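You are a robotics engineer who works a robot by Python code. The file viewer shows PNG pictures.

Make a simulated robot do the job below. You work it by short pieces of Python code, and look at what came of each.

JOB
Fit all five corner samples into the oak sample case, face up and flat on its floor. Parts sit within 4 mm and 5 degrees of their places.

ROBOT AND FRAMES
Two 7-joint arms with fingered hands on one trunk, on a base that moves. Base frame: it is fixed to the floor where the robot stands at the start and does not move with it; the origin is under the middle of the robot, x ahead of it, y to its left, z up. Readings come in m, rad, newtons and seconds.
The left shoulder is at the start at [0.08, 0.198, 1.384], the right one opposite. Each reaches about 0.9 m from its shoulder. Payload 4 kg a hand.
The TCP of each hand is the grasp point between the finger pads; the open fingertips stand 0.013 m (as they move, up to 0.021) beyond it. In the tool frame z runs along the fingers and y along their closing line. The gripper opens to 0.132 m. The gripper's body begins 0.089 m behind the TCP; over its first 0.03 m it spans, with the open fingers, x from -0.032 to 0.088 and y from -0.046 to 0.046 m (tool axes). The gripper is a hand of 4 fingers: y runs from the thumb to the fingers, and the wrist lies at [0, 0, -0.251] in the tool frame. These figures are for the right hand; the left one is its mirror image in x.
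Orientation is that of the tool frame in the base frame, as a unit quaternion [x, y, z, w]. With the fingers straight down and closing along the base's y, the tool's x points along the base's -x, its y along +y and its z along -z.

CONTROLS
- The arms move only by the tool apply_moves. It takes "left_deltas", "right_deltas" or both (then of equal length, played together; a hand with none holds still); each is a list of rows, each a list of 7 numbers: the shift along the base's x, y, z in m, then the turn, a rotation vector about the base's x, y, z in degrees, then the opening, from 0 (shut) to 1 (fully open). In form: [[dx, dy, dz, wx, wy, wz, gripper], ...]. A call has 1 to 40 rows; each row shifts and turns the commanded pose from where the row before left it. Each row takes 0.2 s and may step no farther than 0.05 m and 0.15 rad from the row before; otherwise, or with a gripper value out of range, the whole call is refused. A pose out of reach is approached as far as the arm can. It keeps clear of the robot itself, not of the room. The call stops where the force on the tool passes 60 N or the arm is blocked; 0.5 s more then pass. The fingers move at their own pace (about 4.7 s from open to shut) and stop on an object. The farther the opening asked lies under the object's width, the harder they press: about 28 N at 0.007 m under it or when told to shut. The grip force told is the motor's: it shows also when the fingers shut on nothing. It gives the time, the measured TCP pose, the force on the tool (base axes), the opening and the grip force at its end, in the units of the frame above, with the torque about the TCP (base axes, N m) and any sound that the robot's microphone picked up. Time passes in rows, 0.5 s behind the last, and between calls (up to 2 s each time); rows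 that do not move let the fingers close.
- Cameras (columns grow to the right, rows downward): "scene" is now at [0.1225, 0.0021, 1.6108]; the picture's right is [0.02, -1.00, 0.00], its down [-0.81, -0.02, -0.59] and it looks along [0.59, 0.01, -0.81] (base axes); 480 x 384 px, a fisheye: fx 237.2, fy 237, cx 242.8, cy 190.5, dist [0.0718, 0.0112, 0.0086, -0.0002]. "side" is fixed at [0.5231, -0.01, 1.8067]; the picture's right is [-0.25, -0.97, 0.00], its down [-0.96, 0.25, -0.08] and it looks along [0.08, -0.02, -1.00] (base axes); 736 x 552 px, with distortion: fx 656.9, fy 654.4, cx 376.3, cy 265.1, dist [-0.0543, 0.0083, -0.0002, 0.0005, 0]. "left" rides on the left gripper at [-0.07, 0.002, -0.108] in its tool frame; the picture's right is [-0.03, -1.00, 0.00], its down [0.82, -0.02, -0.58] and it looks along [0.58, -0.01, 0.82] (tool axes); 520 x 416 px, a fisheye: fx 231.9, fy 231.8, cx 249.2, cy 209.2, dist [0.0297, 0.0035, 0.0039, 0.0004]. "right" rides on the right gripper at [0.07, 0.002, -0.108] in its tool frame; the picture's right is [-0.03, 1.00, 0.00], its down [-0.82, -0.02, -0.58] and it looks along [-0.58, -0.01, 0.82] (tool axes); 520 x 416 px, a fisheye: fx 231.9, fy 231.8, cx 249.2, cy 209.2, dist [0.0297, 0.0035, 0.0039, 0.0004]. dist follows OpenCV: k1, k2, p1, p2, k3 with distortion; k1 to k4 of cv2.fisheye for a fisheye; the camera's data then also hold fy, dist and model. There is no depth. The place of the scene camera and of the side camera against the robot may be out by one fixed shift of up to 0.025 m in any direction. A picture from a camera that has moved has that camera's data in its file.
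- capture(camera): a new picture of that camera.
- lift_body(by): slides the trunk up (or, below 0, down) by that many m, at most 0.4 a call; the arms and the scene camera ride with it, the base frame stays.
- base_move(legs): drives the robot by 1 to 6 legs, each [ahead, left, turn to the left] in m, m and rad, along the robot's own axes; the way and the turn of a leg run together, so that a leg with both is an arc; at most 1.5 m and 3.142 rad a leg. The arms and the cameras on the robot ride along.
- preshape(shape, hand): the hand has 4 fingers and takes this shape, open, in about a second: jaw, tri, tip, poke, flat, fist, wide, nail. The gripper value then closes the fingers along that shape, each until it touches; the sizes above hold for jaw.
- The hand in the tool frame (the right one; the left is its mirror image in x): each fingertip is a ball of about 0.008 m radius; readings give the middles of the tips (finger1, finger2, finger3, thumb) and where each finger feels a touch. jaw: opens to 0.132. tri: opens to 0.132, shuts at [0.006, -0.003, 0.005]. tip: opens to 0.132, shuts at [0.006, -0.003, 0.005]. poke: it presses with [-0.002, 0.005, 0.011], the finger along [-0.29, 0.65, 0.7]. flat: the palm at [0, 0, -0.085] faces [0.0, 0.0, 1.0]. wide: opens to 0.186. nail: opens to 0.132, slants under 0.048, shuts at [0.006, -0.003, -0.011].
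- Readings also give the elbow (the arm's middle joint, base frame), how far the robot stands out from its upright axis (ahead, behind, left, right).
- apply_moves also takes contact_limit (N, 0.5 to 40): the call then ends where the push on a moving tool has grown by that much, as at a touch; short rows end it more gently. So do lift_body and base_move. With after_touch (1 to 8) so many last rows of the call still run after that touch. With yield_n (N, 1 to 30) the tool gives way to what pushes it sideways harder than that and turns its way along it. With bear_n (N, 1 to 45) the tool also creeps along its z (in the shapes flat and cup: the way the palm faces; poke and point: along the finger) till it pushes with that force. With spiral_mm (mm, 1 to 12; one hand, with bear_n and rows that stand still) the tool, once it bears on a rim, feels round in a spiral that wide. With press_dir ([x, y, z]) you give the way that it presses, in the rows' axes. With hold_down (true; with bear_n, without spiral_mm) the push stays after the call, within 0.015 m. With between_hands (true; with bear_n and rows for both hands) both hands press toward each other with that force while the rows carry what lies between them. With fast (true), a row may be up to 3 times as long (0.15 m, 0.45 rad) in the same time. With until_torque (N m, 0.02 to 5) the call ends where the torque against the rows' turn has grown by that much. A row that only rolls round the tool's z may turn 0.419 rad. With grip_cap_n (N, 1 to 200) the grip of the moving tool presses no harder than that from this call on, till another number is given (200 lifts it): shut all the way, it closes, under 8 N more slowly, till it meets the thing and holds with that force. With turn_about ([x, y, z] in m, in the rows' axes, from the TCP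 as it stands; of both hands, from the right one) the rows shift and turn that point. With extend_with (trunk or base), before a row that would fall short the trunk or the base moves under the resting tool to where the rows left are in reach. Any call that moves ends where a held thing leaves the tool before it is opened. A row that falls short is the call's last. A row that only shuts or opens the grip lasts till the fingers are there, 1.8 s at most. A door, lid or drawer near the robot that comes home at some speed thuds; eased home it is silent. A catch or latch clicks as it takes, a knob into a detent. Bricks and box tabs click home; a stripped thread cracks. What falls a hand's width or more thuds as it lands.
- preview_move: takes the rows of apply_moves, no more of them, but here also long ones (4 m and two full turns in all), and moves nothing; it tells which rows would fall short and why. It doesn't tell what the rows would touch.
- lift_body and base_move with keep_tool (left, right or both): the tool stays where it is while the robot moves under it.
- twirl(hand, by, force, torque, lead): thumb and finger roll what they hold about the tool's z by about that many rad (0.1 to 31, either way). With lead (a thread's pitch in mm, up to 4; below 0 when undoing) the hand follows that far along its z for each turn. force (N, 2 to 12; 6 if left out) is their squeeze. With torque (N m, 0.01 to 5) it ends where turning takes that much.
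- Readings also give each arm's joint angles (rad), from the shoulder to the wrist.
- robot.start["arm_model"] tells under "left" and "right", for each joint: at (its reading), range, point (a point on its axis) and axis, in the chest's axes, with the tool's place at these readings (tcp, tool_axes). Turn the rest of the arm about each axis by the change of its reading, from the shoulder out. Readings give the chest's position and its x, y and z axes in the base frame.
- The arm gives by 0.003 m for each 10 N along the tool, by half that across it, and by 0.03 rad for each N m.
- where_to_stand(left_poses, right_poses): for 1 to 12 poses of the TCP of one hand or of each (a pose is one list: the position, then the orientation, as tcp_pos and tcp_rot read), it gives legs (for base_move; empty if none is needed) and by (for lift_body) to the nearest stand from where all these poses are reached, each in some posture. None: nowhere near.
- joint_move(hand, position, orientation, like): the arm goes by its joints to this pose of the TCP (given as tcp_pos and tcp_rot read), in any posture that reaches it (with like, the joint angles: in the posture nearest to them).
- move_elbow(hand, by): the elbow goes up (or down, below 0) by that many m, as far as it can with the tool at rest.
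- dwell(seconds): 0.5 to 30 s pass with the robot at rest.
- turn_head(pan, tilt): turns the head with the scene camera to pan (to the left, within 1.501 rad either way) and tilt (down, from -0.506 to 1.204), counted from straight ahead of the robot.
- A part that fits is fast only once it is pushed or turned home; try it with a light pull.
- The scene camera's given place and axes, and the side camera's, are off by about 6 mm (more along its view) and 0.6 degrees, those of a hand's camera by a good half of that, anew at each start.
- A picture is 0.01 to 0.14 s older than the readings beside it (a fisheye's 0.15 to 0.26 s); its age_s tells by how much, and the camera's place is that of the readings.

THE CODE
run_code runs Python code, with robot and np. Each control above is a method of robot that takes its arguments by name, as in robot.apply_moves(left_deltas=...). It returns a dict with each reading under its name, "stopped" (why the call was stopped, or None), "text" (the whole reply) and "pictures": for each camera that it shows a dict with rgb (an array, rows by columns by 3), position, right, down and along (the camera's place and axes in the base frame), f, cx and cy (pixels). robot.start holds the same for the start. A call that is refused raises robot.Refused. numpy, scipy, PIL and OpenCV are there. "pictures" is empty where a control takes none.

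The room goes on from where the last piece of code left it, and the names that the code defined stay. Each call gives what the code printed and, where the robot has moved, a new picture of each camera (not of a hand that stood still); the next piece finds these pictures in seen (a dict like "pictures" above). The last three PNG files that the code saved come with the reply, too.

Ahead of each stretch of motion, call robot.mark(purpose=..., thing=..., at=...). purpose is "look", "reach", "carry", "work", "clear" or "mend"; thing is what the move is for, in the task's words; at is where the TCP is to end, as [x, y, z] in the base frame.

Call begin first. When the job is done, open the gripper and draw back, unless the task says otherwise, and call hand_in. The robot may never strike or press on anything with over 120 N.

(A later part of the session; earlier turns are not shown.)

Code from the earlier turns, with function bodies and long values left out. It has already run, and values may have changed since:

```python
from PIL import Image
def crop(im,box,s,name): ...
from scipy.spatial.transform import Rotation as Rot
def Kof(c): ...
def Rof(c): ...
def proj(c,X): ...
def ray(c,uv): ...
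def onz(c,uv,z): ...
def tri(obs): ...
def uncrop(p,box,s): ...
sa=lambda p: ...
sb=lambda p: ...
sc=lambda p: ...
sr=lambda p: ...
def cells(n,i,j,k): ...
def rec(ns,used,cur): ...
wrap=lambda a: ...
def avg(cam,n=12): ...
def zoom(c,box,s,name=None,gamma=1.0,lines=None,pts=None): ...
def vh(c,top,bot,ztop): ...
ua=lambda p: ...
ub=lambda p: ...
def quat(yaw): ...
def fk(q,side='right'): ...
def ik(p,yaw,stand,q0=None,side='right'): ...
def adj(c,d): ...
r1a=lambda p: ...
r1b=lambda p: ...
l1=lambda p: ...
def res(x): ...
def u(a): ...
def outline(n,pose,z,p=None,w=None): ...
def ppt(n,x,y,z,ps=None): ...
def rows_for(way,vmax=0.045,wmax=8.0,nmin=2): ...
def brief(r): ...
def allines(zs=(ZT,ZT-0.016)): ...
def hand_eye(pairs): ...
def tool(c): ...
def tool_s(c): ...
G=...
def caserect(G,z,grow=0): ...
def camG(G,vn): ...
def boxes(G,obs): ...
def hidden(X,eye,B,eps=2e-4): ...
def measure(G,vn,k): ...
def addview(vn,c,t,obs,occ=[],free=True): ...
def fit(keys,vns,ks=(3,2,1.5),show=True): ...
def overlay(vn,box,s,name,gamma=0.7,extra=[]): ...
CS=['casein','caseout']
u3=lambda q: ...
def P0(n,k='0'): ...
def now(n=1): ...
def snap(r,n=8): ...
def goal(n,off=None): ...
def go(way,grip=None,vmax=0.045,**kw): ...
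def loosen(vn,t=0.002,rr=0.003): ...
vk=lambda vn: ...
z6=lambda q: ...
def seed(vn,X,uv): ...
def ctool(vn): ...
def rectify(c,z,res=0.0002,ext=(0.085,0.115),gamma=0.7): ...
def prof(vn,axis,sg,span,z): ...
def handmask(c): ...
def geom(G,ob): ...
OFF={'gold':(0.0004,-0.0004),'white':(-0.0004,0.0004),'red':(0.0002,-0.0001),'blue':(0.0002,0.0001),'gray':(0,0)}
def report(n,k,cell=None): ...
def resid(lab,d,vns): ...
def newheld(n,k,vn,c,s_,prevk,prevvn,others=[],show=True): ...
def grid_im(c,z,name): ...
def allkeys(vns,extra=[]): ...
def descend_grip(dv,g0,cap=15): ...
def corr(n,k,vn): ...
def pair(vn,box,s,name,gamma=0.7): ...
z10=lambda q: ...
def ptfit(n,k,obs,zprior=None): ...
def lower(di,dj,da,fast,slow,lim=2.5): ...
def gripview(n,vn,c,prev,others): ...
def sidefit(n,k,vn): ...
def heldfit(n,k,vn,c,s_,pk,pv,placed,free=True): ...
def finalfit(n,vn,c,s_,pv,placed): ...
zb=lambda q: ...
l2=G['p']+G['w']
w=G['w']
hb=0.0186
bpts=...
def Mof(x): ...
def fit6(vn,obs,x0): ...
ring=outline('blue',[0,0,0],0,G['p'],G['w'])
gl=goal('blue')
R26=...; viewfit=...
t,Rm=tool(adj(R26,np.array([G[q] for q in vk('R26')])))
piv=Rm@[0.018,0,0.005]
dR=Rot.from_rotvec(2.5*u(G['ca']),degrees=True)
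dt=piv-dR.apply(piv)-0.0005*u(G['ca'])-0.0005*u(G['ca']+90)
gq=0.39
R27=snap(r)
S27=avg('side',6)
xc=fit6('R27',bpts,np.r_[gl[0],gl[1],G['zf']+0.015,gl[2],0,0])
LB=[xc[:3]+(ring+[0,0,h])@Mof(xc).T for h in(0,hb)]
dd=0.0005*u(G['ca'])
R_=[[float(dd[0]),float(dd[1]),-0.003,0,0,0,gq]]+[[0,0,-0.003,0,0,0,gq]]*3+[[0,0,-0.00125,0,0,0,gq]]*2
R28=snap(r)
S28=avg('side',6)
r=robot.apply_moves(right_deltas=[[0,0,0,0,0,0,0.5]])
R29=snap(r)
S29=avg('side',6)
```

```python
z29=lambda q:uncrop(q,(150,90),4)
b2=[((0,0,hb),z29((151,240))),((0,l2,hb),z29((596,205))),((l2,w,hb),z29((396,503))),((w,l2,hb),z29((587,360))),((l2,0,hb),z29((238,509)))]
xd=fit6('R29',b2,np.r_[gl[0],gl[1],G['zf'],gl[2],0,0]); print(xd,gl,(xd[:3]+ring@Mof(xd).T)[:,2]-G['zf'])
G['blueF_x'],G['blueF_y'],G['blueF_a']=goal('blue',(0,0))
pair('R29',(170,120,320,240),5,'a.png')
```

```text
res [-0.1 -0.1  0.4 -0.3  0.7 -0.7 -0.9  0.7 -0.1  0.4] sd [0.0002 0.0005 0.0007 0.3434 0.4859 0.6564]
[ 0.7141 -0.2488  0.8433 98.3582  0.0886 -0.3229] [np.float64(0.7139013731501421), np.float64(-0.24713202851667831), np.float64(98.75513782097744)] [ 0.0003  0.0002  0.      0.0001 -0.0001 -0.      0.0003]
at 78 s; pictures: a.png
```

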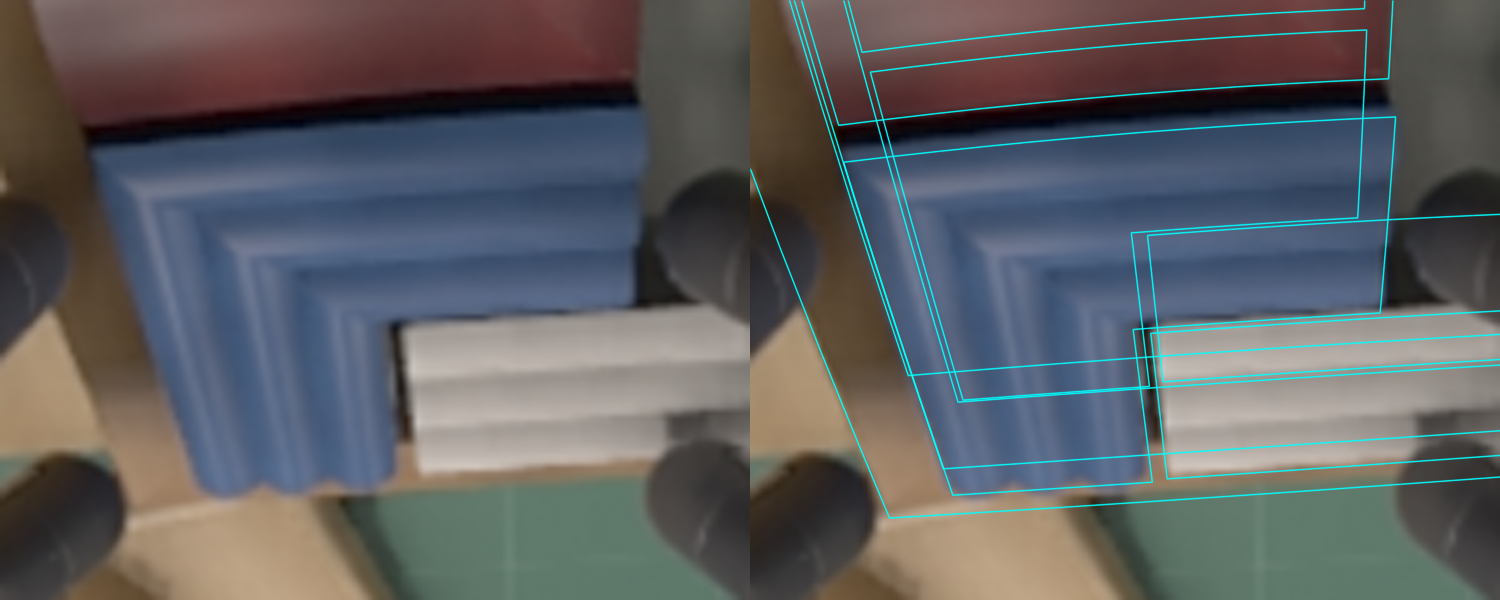

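```python
t,Rm=tool(adj(R29,np.array([G[q] for q in vk('R29')])))
r=robot.apply_moves(right_deltas=[[0,0,z,0,0,0,0.5] for z in(0.008,0.018,0.012)]); t=t+[0,0,0.038]
p=ppt('gray',0.064,G['w']/2,G['z0']+0.0205,P0('gray')); y=P0('gray')[2]
robot.mark(purpose="reach",thing="gray corner sample",at=p.tolist())
r=robot.preshape(shape='jaw',hand='right')
Rn=Rot.from_quat([r['right_tcp_rot'],Rot.from_matrix(Rm).as_quat()]).mean()
rv=(Rot.from_quat(quat(y))*Rn.inv()).as_rotvec(degrees=True)
R_=rows_for([[*t,0,0.34],[(t[0]+p[0])/2,(t[1]+p[1])/2,0.912,22,0.34],[p[0],p[1],p[2]+0.028,35,0.34]],nmin=13)
R_=[[*q[:3],*map(float,rv*q[5]/35),q[6]] for q in R_]
tx=robot.preview_move(right_deltas=R_)['text']; print(tx); assert 'short' not in tx
r=robot.apply_moves(right_deltas=R_); brief(r); R30=snap(r); S30=avg('side',10); print(tool_s(R30))
addview('R30',R30,'right',['gray0']+CS); loosen('R30',0.0015); fit(vk('R30'),['R30'],ks=(5,3,1.5),show=False); print(ctool('R30')-tool_s(R30), np.r_[p,y]-ctool('R30')[:4])
addview('S30',S30,'side',CS+['redF','goldF','whiteF','blueF']); overlay('R30',(60,0,460,280),3,'a.png'); grid_im(camG(G,'S30'),G['zf']+0.019,'c.png')
```

```text
every row is in reach
right fingertips at the last pose, as now bent (base frame): [[0.689, -0.102, 0.869], [0.666, -0.074, 0.869], [0.783, 0.017, 0.87], [0.805, -0.011, 0.87]]
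{'stopped': None, 'time_s': 82.6, 'right_tcp_pos': [0.7347, -0.0421, 0.8755], 'right_tcp_rot': [0.9, -0.436, -0.004, 0.0], 'right_contact_force': [0.2, -0.3, -0.4], 'right_moment': [-0.01, 0.0, -0.04], 'right_gripper_width': 0.0449, 'right_grasp_force': 0.0, 'right_fingertips': [[0.0176, 0.0293, 0.0053], [-0.0179, 0.0296, 0.0051], [-0.0176, -0.0298, 0.0051], [0.0179, -0.0305, 0.0057]], 'right_joint angles': [0.094, -0.157, 1.386, 0.632, 2.257, 2.372, -1.504], 'chest position': [0.1822, 0.1177, 1.263]}
head pan, tilt: [0.024, 0.944]
[  0.7322  -0.0424   0.8758 128.1889  -0.0043   0.0031]
[ 0.0022  0.0003 -0.0001 -0.5378  0.0006 -0.0008] [ 0.0002 -0.0021 -0.0281  0.4392]
at 83 s; pictures: scene, right, side, a.png, c.png
```

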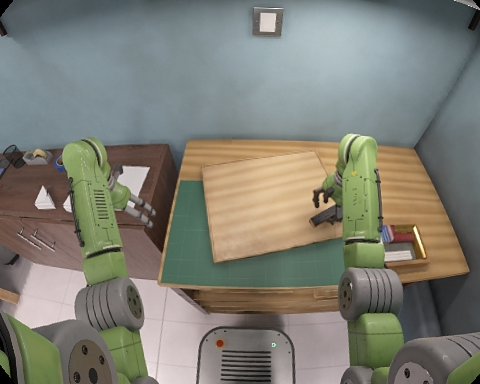

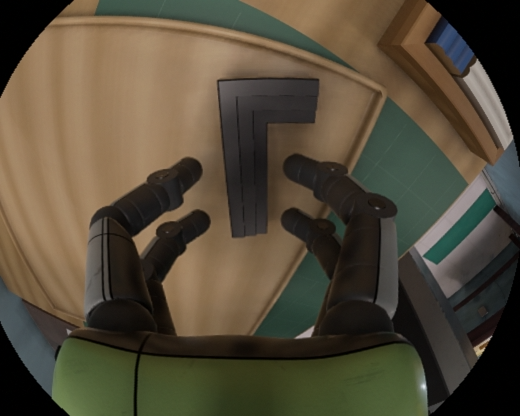

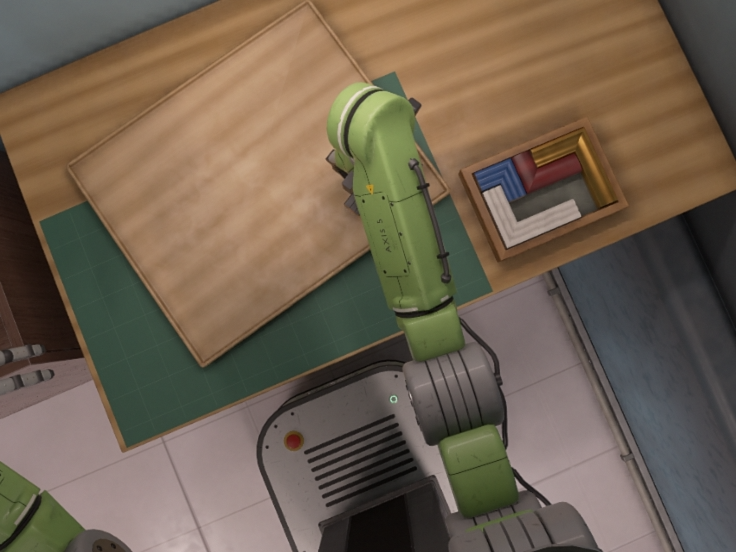

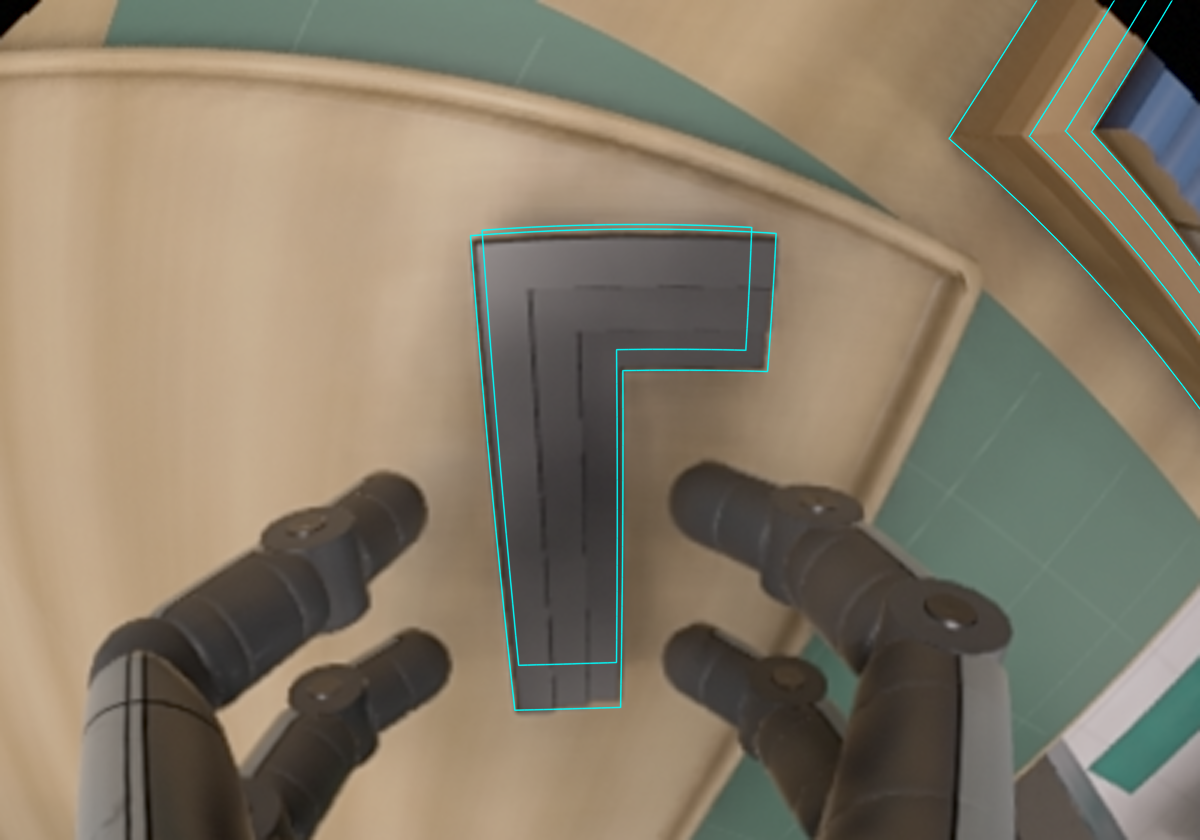

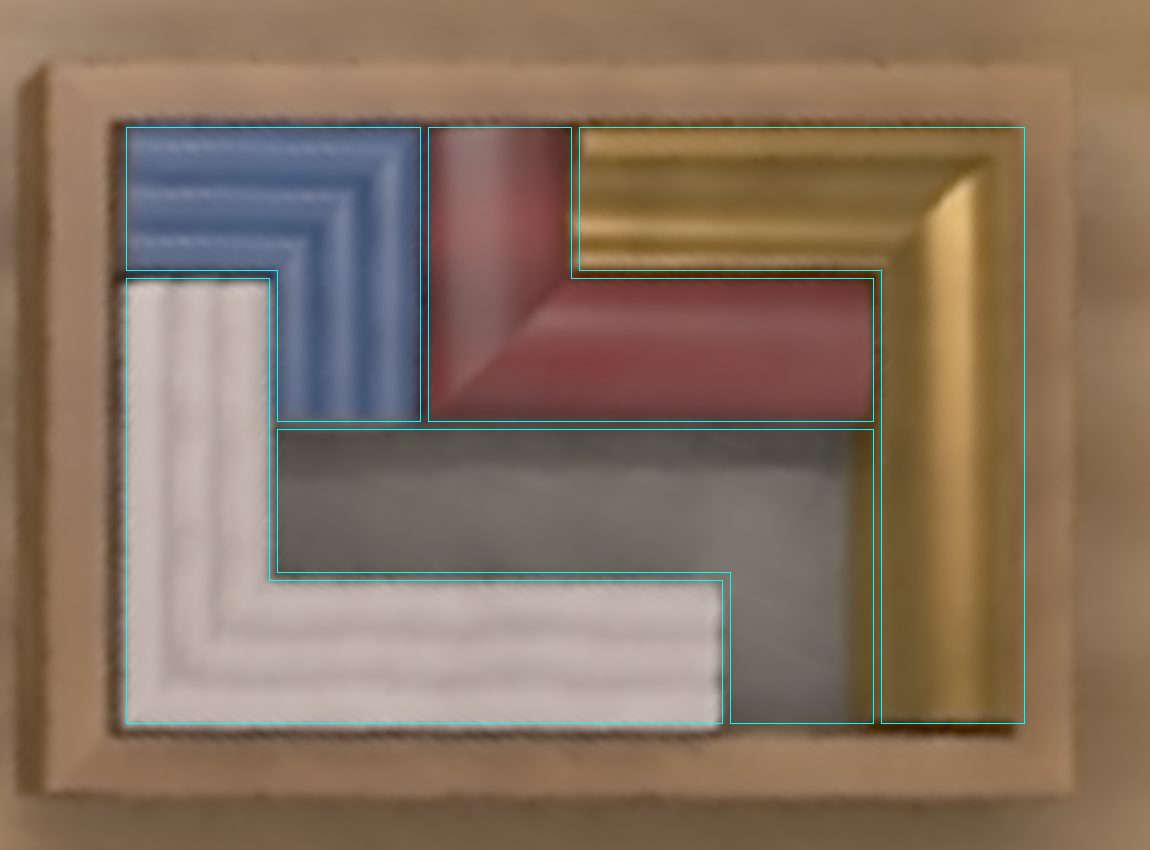

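```python
dv=np.r_[p,y]-ctool('R30')[:4]; dv[2]-=0.0007
r=descend_grip(dv,0.32); R31=snap(r)
gripview('gray','R31',R31,'R30',CS); pair('R31',(190,55,360,275),4,'a.png')
```

```text
{'stopped': None, 'time_s': 85.2, 'left_mean force': [-0.18, -0.28, 0.12], 'right_tcp_pos': [0.736, -0.0439, 0.8458], 'right_tcp_rot': [0.901, -0.435, -0.003, -0.002], 'right_contact_force': [-0.1, 1.6, -0.5], 'right_mean force': [-0.27, -0.04, 0.15], 'right_moment': [-0.01, -0.03, -0.03], 'right_gripper_width': 0.025, 'right_grasp_force': 14.9, 'right_fingertips': [[0.0181, 0.0202, 0.005], [-0.0183, 0.0192, 0.0051], [-0.0178, -0.0203, 0.0058], [0.0177, -0.0189, 0.0045]], 'right_touch': [[0.0187, 0.015, 0.0049], [-0.0178, 0.014, 0.0057], [-0.0186, -0.0153, 0.0053], [0.0169, -0.0146, 0.0046]], 'right_joint angles': [0.098, -0.152, 1.295, 0.67, 2.32, 2.283, -1.452], 'chest position': [0.1824, 0.1177, 1.263]}
head pan, tilt: [0.024, 0.944]
n 336 median abs 0.123
{'grayG_x': (0.7852, 0.0003), 'grayG_y': (-0.0867, 0.0003), 'grayG_a': (127.7808, 0.1452)}
tcp over bottom 0.019026908270870502 [ 0.0012 -0.0008  0.0016 -0.1021  0.0002  0.0003]
at 85 s; pictures: scene, right, side, a.png
```

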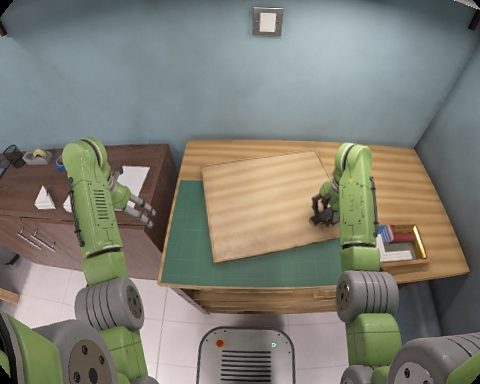

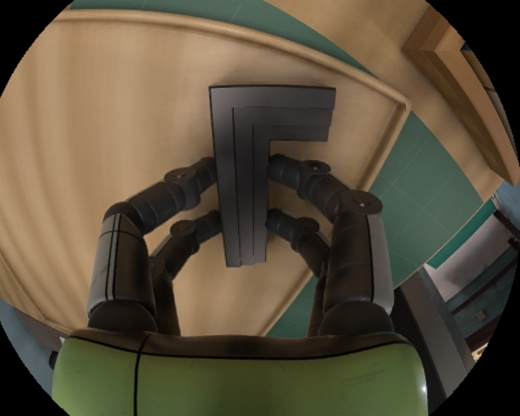

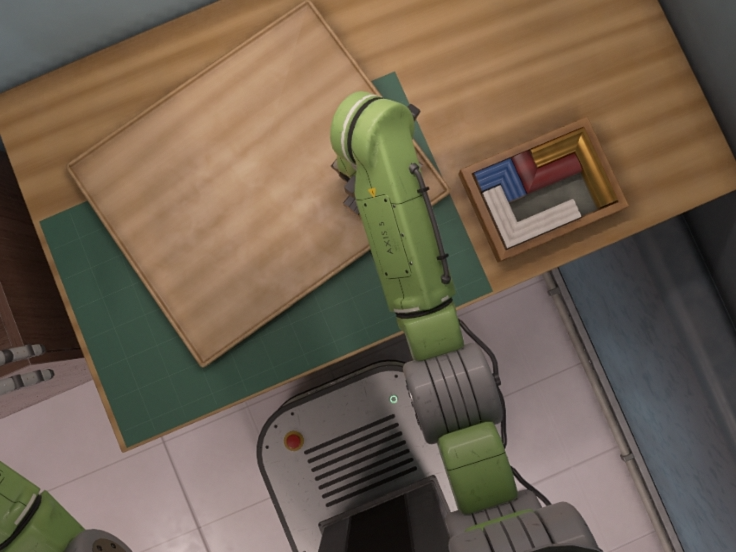

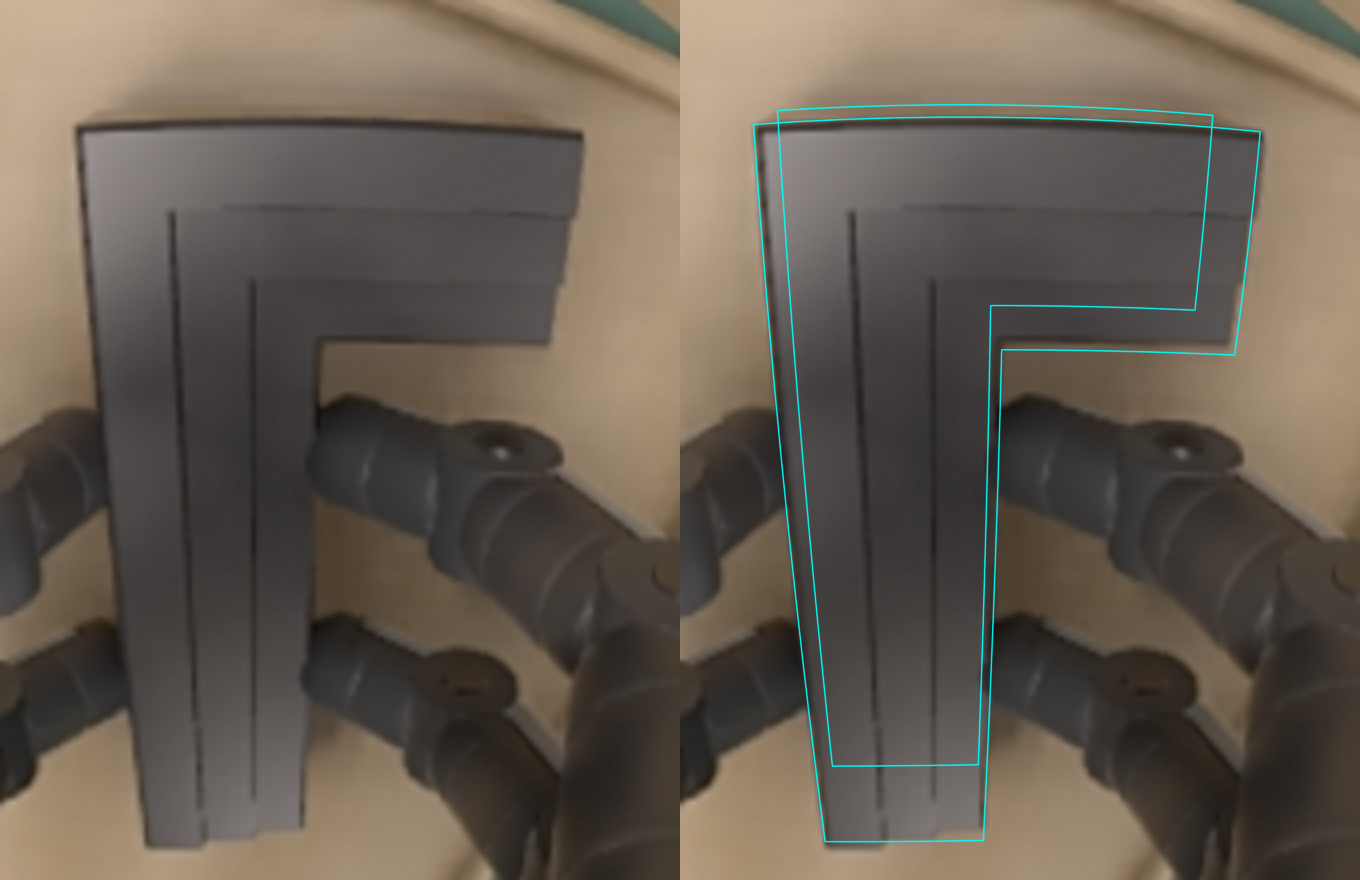

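```python
_g3=geom
def geom(G,ob):
    T,B,s_=_g3(G,ob)
    if ob.startswith('gray'): T=B.copy(); T[:,2]+=np.array([21.3,21.3,16.2,16.2,16.2,21.3,21.3])*1e-3
    if ob.startswith('gold'): T=B.copy(); T[:,2]+=np.array([20.8,20.8,17.5,17.5,17.5,20.8,20.8])*1e-3
    return T,B,s_
fit(vk('R31')+['grayG_'+a for a in 'xya'],['R31'],ks=(2,1.25)); print(ctool('R31')[2]-G['z0'])
OFF['gray']=(-0.0001,-0.0003)
cr=corr('gray','G','R31'); cur=ctool('R31')[:4]; tg=cur+cr; print(cr,tg)
robot.mark(purpose="carry",thing="gray corner sample",at=(tg[:3]+[0,0,0.015]).tolist())
way=[[*cur,0],[cur[0]-0.001,cur[1]-0.002,0.888,cur[3],0],[0.70,-0.15,0.915,(cur[3]+tg[3])/2,0],[tg[0],tg[1],tg[2]+0.029,tg[3],0]]
r=go(way,0.0); R32=snap(r); S32=avg('side',8); print(tool_s(R32))
PL=['redF','goldF','whiteF','blueF']
heldfit('gray','H','32',R32,S32,'G','R31',PL)
pair('R32',(130,40,390,290),3,'a.png'); pair('S32',(455,120,585,270),6,'b.png')
```

```text
n 282 median abs 0.091
{'grayG_x': (0.785, 0.0004), 'grayG_y': (-0.0871, 0.0004), 'grayG_a': (127.7729, 0.15)}
0.01878968607104492
[ -0.0906  -0.2396   0.0159 -29.0177] [ 0.6439 -0.2848  0.8618 99.3889]
10 rows
{'stopped': None, 'time_s': 87.6, 'right_tcp_pos': [0.6437, -0.284, 0.8929], 'right_tcp_rot': [0.763, -0.646, 0.0, -0.003], 'right_contact_force': [-0.2, 0.5, -1.0], 'right_moment': [0.03, -0.06, -0.01], 'right_gripper_width': 0.025, 'right_grasp_force': 15.2, 'right_fingertips': [[0.0181, 0.0202, 0.005], [-0.0183, 0.0192, 0.0051], [-0.0178, -0.0203, 0.0058], [0.0177, -0.0189, 0.0045]], 'right_touch': [[0.0174, 0.0148, 0.0056], [-0.0179, 0.0135, 0.0044], [-0.0175, -0.0157, 0.0051], [0.0176, -0.014, 0.0055]], 'right_joint angles': [0.702, -0.33, 1.539, 0.695, 2.208, 2.442, -1.66], 'chest position': [0.1831, 0.1179, 1.2634]}
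head pan, tilt: [0.024, 0.944]
[ 0.6411 -0.2845  0.893  99.4251  0.0056  0.0061]
('R32', 'casein', 3, 0, 16) -0.25; ('R32', 'caseout', 0, 0, 115) 0.05; ('R32', 'caseout', 1, 0, 60) 0.12; ('R32', 'caseout', 2, 0, 19) 0.09; ('R32', 'caseout', 3, 0, 17) 0.22; ('R32', 'redF', 0, 1, 2) -0.1; ('R32', 'redF', 2, 0, 37) -0.69; ('R32', 'goldF', 2, 0, 50) -0.08; ('R32', 'goldF', 3, 0, 12) -1.18; ('R32', 'whiteF', 2, 0, 10) 0.23; ('R32', 'whiteF', 5, 0, 16) -0.9; 
score 247 view shift [ 0.0028  0.0027 -0.0005  0.2342  0.003  -0.001 ]
grayH {'corner': (0.84, 2.71), 'long': (0.35, 2.71), 'short': (0.84, 2.5)} angle 0.27 over floor 30.8
('R32', 'grayH', 0, 0, 30) -0.02; ('R32', 'grayH', 5, 0, 61) 0.02; ('R32', 'grayH', 5, 1, 46) -0.01; 
grayH {'corner': (1.85, 3.27), 'long': (1.12, 3.27), 'short': (1.85, 2.96)} angle 0.4 over floor 24.7
at 88 s; pictures: scene, right, side, a.png, b.png
```

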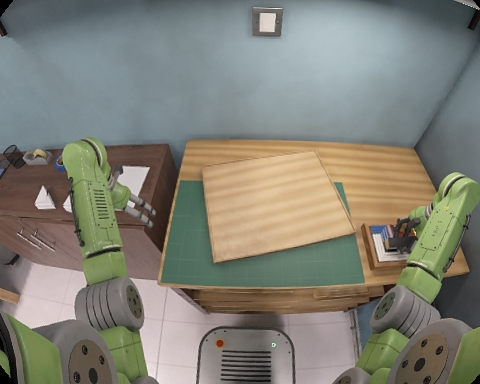

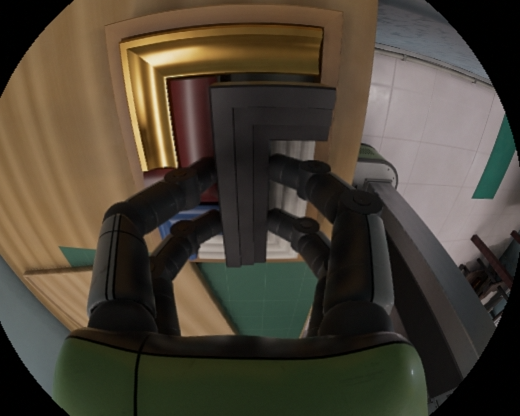

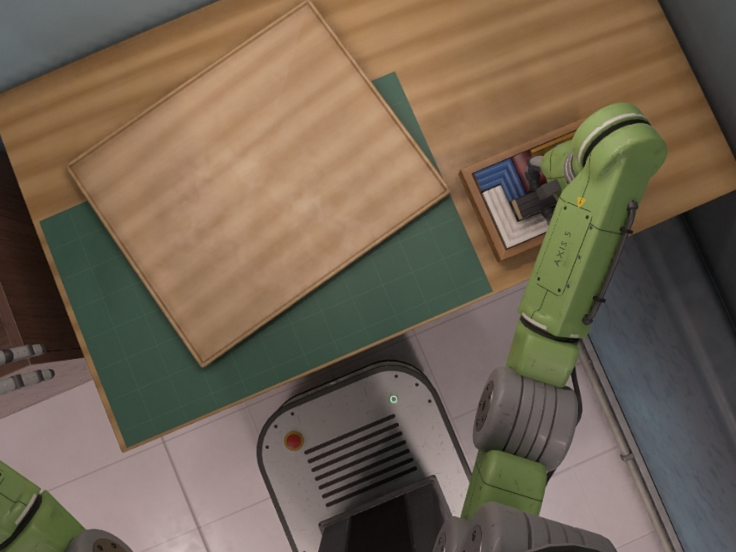

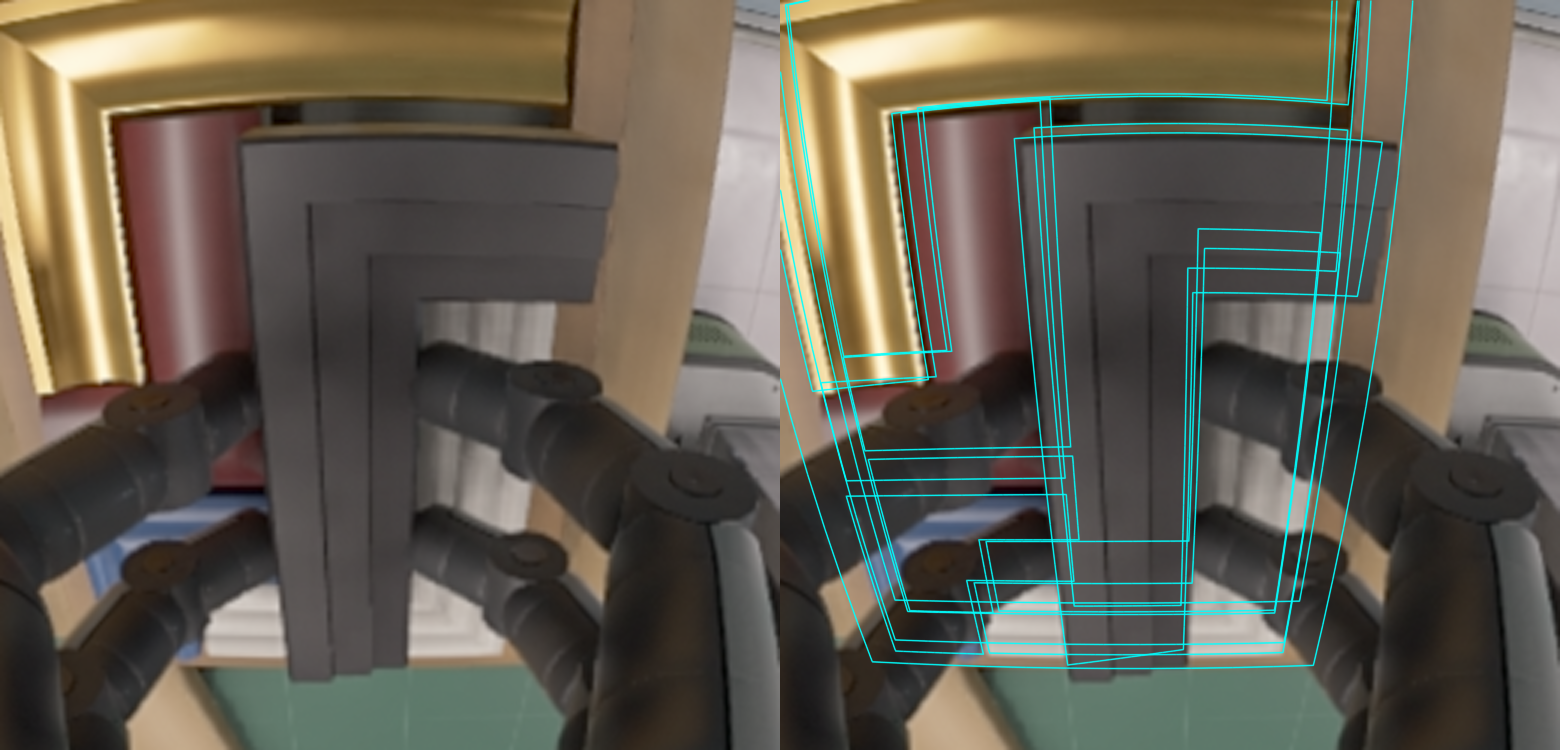

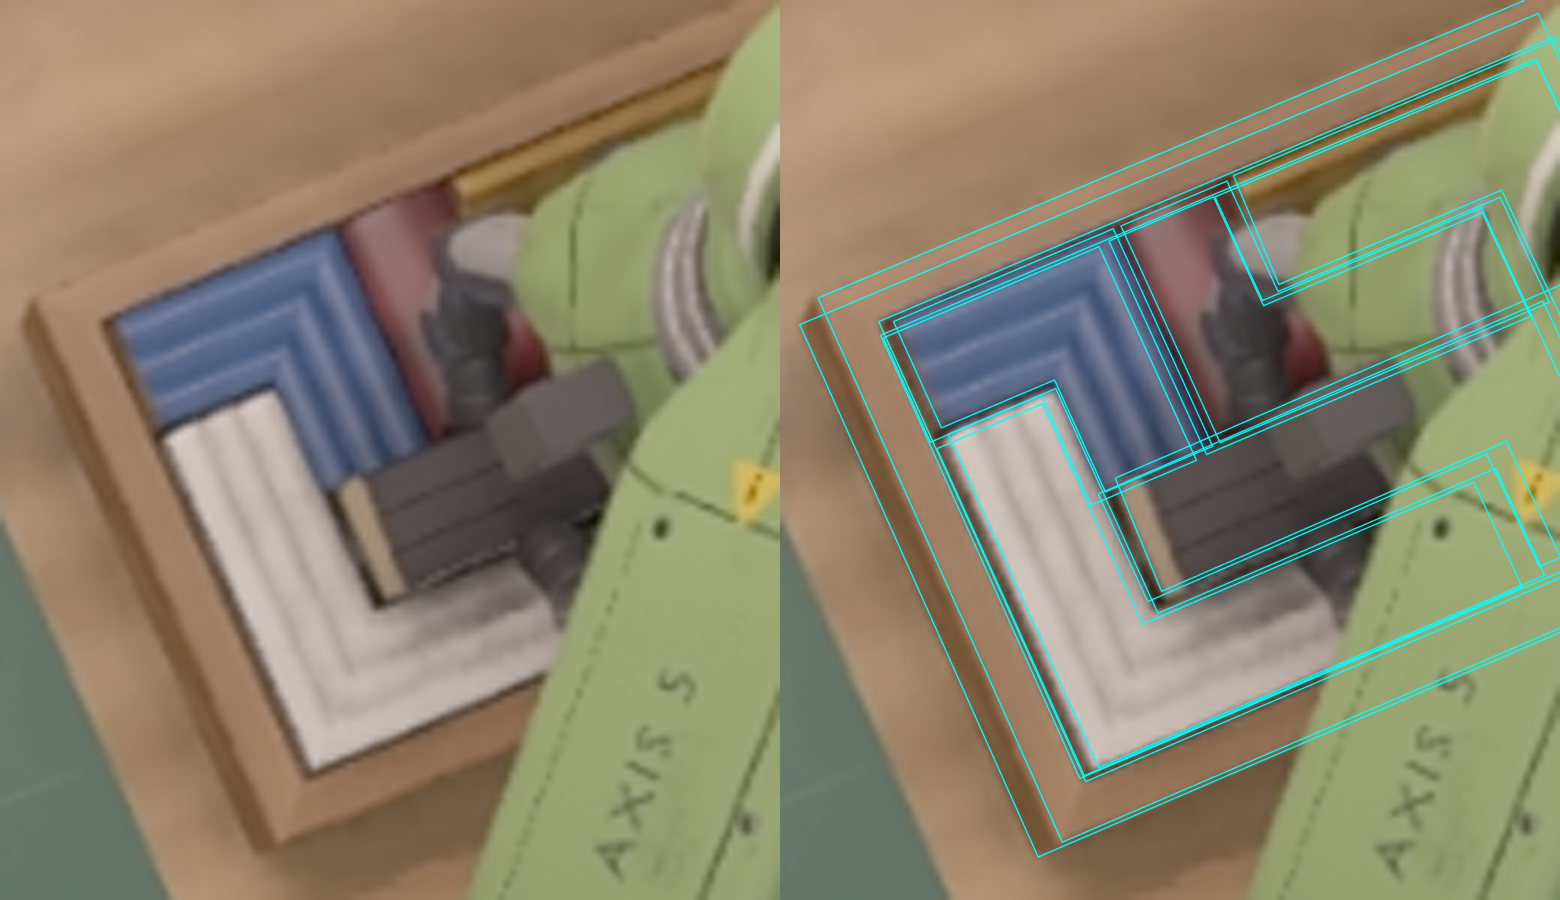

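```python
heldfit('gray','H','32',R32,S32,'G','R31',PL,free=False)
z31=lambda q:uncrop(q,(190,55),4); l4=3*G['p']+G['w']
yobs=[((0,0,0.0213),z31((75,124))),((0,l2,0.0213),z31((585,131))),((w,l2,0.0162),z31((549,345))),((w,w,0.0162),z31((322,340))),((l4,w,0.0165),z31((304,828))),((l4,0,0.0216),z31((146,848)))]
ptfit('gray','H',[('R32',q,uv,0.5) for q,uv in yobs],G['grayH_z'])
Image.fromarray(np.hstack([zoom(R31,(190,55,360,275),4,None,0.6),zoom(R32,(190,55,360,275),4,None,0.6)])).save('a.png')
overlay('R32',(90,0,370,280),5,'b.png'); pair('S32',(490,170,560,240),10,'c.png')
```

```text
('R32', 'casein', 3, 0, 16) -0.25; ('R32', 'caseout', 0, 0, 115) 0.05; ('R32', 'caseout', 1, 0, 60) 0.12; ('R32', 'caseout', 2, 0, 19) 0.09; ('R32', 'caseout', 3, 0, 17) 0.22; ('R32', 'redF', 0, 1, 2) -0.1; ('R32', 'redF', 2, 0, 37) -0.69; ('R32', 'goldF', 2, 0, 50) -0.08; ('R32', 'goldF', 3, 0, 12) -1.18; ('R32', 'whiteF', 2, 0, 10) 0.23; ('R32', 'whiteF', 5, 0, 16) -0.9; 
score 247 view shift [ 0.0028  0.0027 -0.0005  0.2342  0.003  -0.001 ]
grayH {'corner': (0.84, 2.71), 'long': (0.35, 2.71), 'short': (0.84, 2.5)} angle 0.27 over floor 30.8
res [-0.9 -0.   1.   0.4  0.1  0.1 -0.2 -0.2  0.2 -0.4 -0.   0.3 -1. ]
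grayH {'corner': (0.71, 2.78), 'long': (0.07, 2.77), 'short': (0.71, 2.5)} angle 0.35 over floor 30.3
at 88 s; pictures: a.png, b.png, c.png
```

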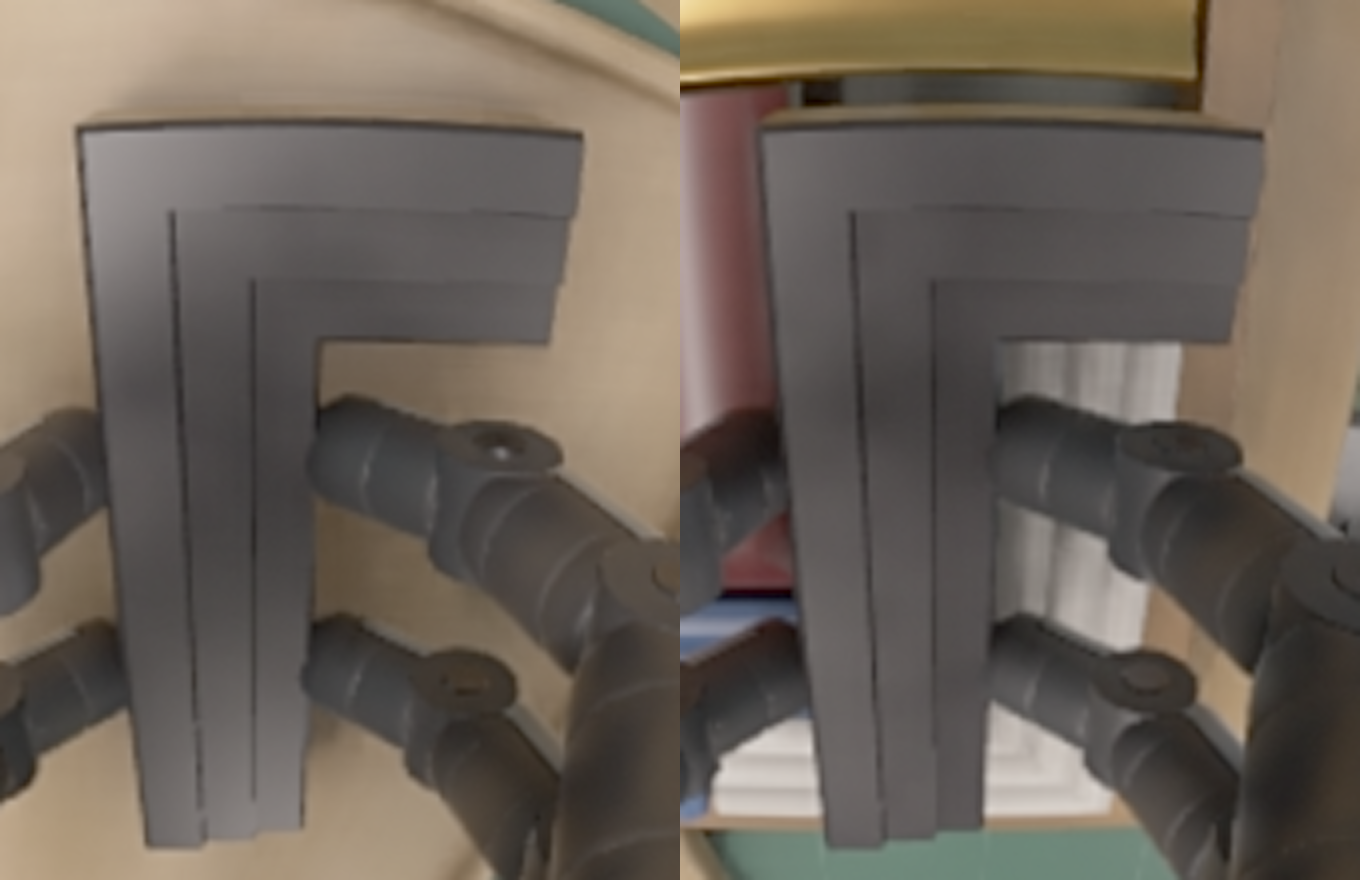

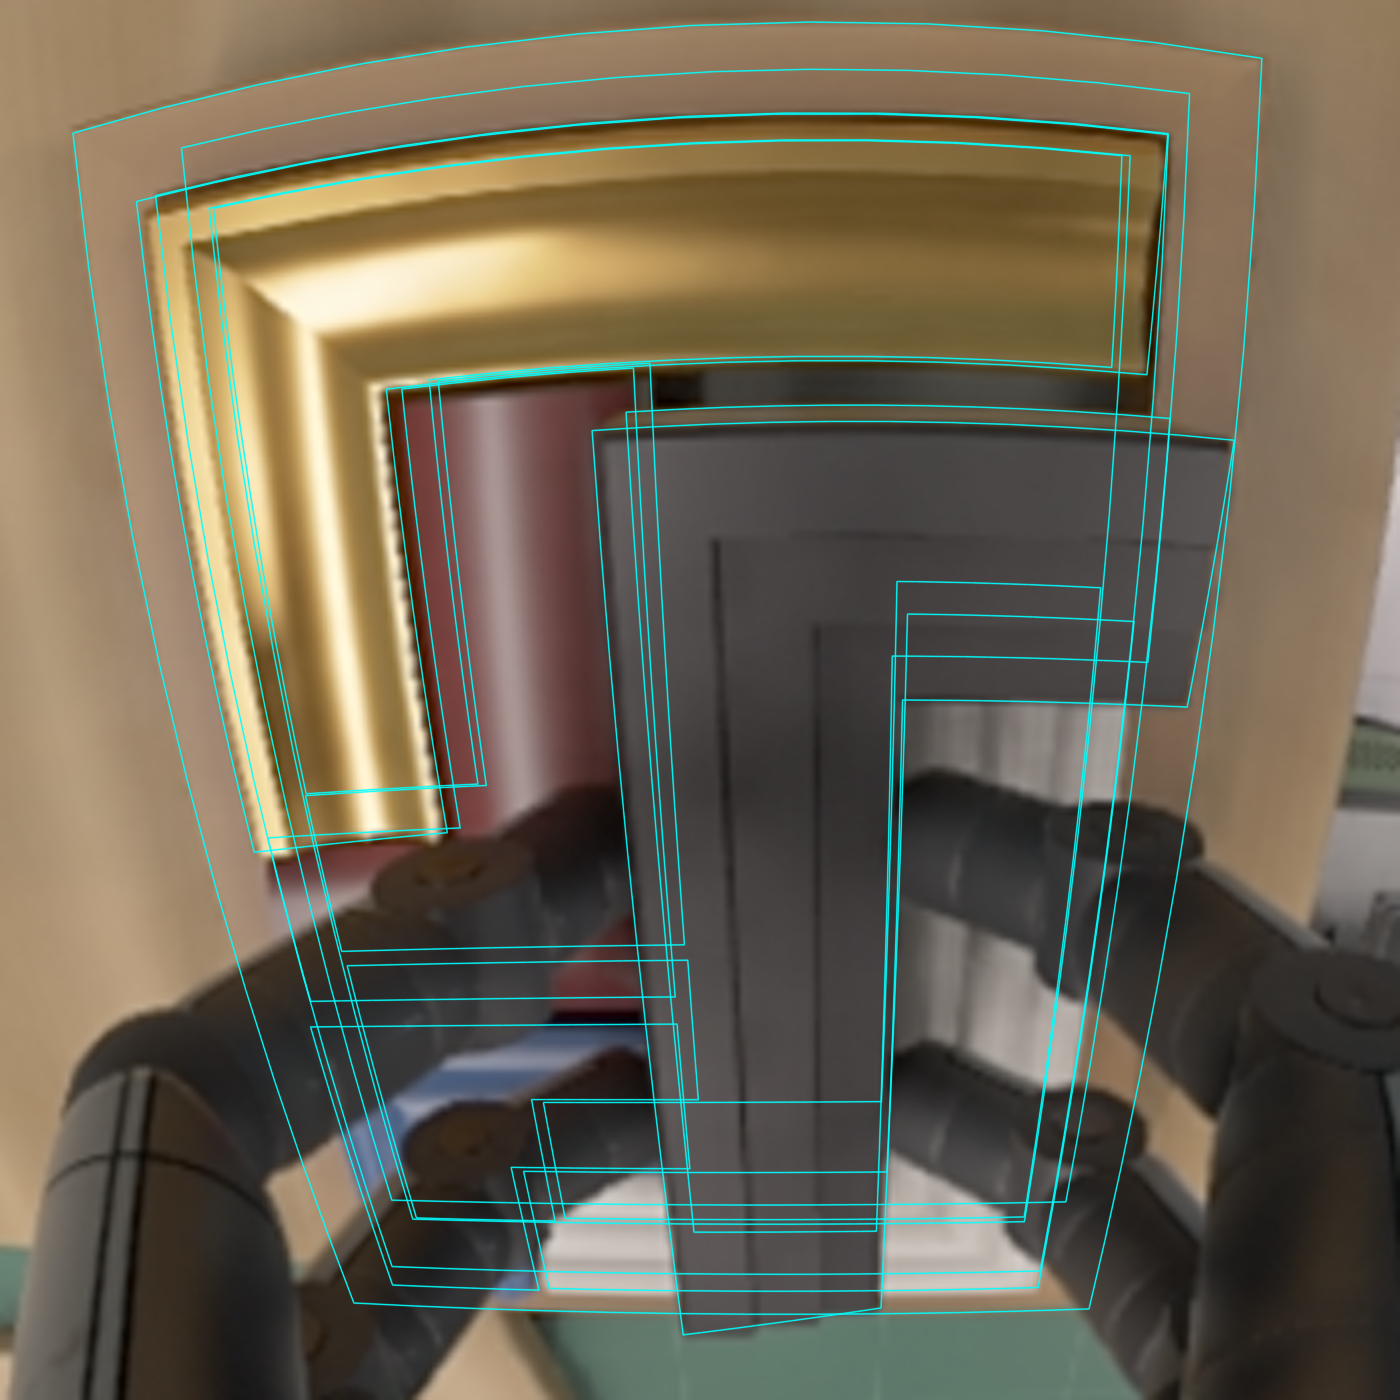

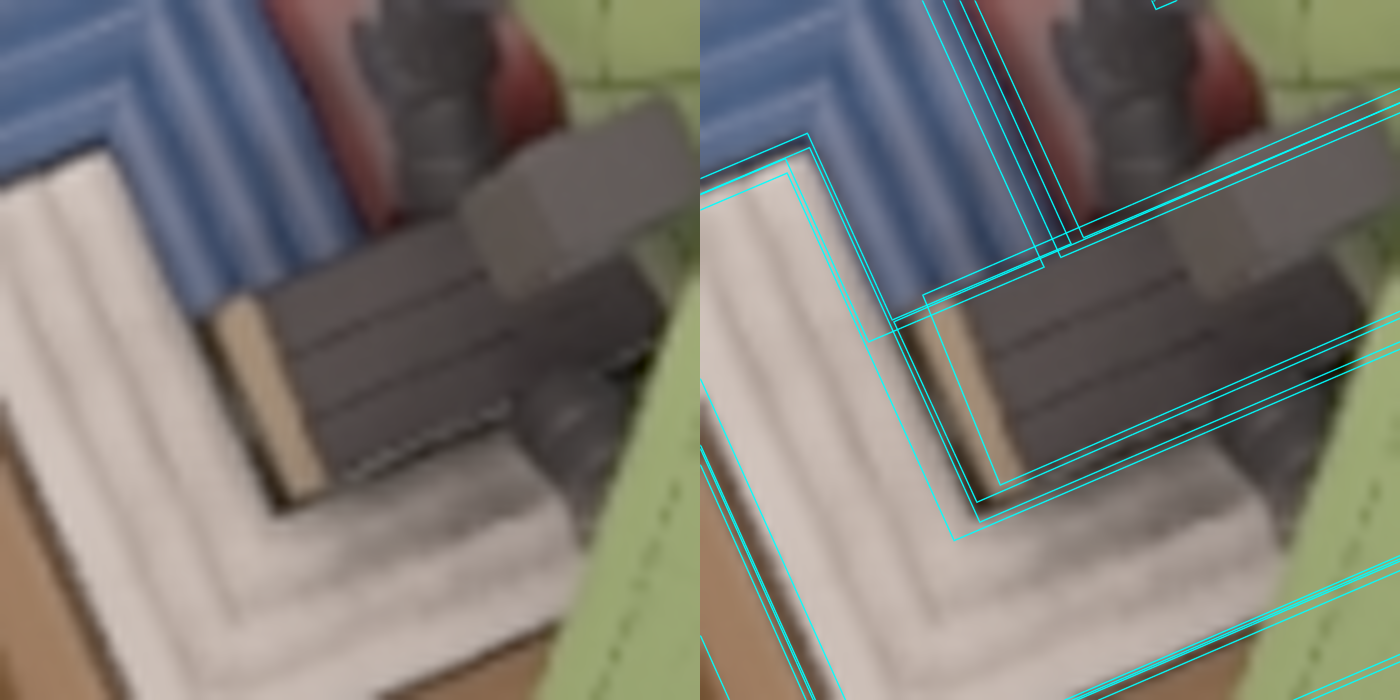

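```python
r=lower(-0.0005,-0.0017,-0.3,0.007,0.0075)
R33=snap(r); S33=avg('side',8); print(tool_s(R33)-tool_s(R32))
heldfit('gray','J','33',R33,S33,'H','R32',PL,free=False)
pair('R33',(150,50,370,290),3,'b.png'); pair('S33',(490,170,560,240),10,'c.png')
```

```text
{'stopped': None, 'time_s': 89.5, 'right_tcp_pos': [0.6457, -0.2858, 0.8779], 'right_tcp_rot': [0.761, -0.649, -0.001, -0.003], 'right_contact_force': [-0.2, -0.3, -0.5], 'right_moment': [0.04, 0.0, 0.0], 'right_gripper_width': 0.025, 'right_grasp_force': 15.2, 'right_fingertips': [[0.0181, 0.0202, 0.005], [-0.0183, 0.0192, 0.0051], [-0.0178, -0.0203, 0.0058], [0.0177, -0.0189, 0.0045]], 'right_touch': [[0.0186, 0.0148, 0.0049], [-0.0187, 0.0131, 0.005], [-0.0175, -0.0159, 0.0049], [0.0179, -0.0138, 0.0055]], 'right_joint angles': [0.7, -0.316, 1.484, 0.712, 2.236, 2.402, -1.623], 'chest position': [0.1831, 0.118, 1.2634]}
head pan, tilt: [0.024, 0.944]
[ 0.0029 -0.0008 -0.0159 -0.3214 -0.0016 -0.0007]
('R33', 'caseout', 0, 0, 123) 0.08; ('R33', 'caseout', 1, 0, 22) -1.29; ('R33', 'caseout', 2, 0, 44) 0.74; ('R33', 'redF', 1, 0, 25) -0.39; ('R33', 'goldF', 3, 0, 32) 0.08; ('R33', 'goldF', 5, 0, 60) 0.01; ('R33', 'whiteF', 2, 0, 2) 0.92; ('R33', 'whiteF', 2, 1, 9) 0.15; ('R33', 'whiteF', 5, 0, 50) -0.25; 
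score 249 view shift [ 0.002   0.0002  0.001   0.002   0.0005 -0.0017]
grayJ {'corner': (1.71, -0.84), 'long': (2.08, -0.85), 'short': (1.71, -0.69)} angle -0.2 over floor 15.9
at 90 s; pictures: scene, right, side, b.png, c.png
```

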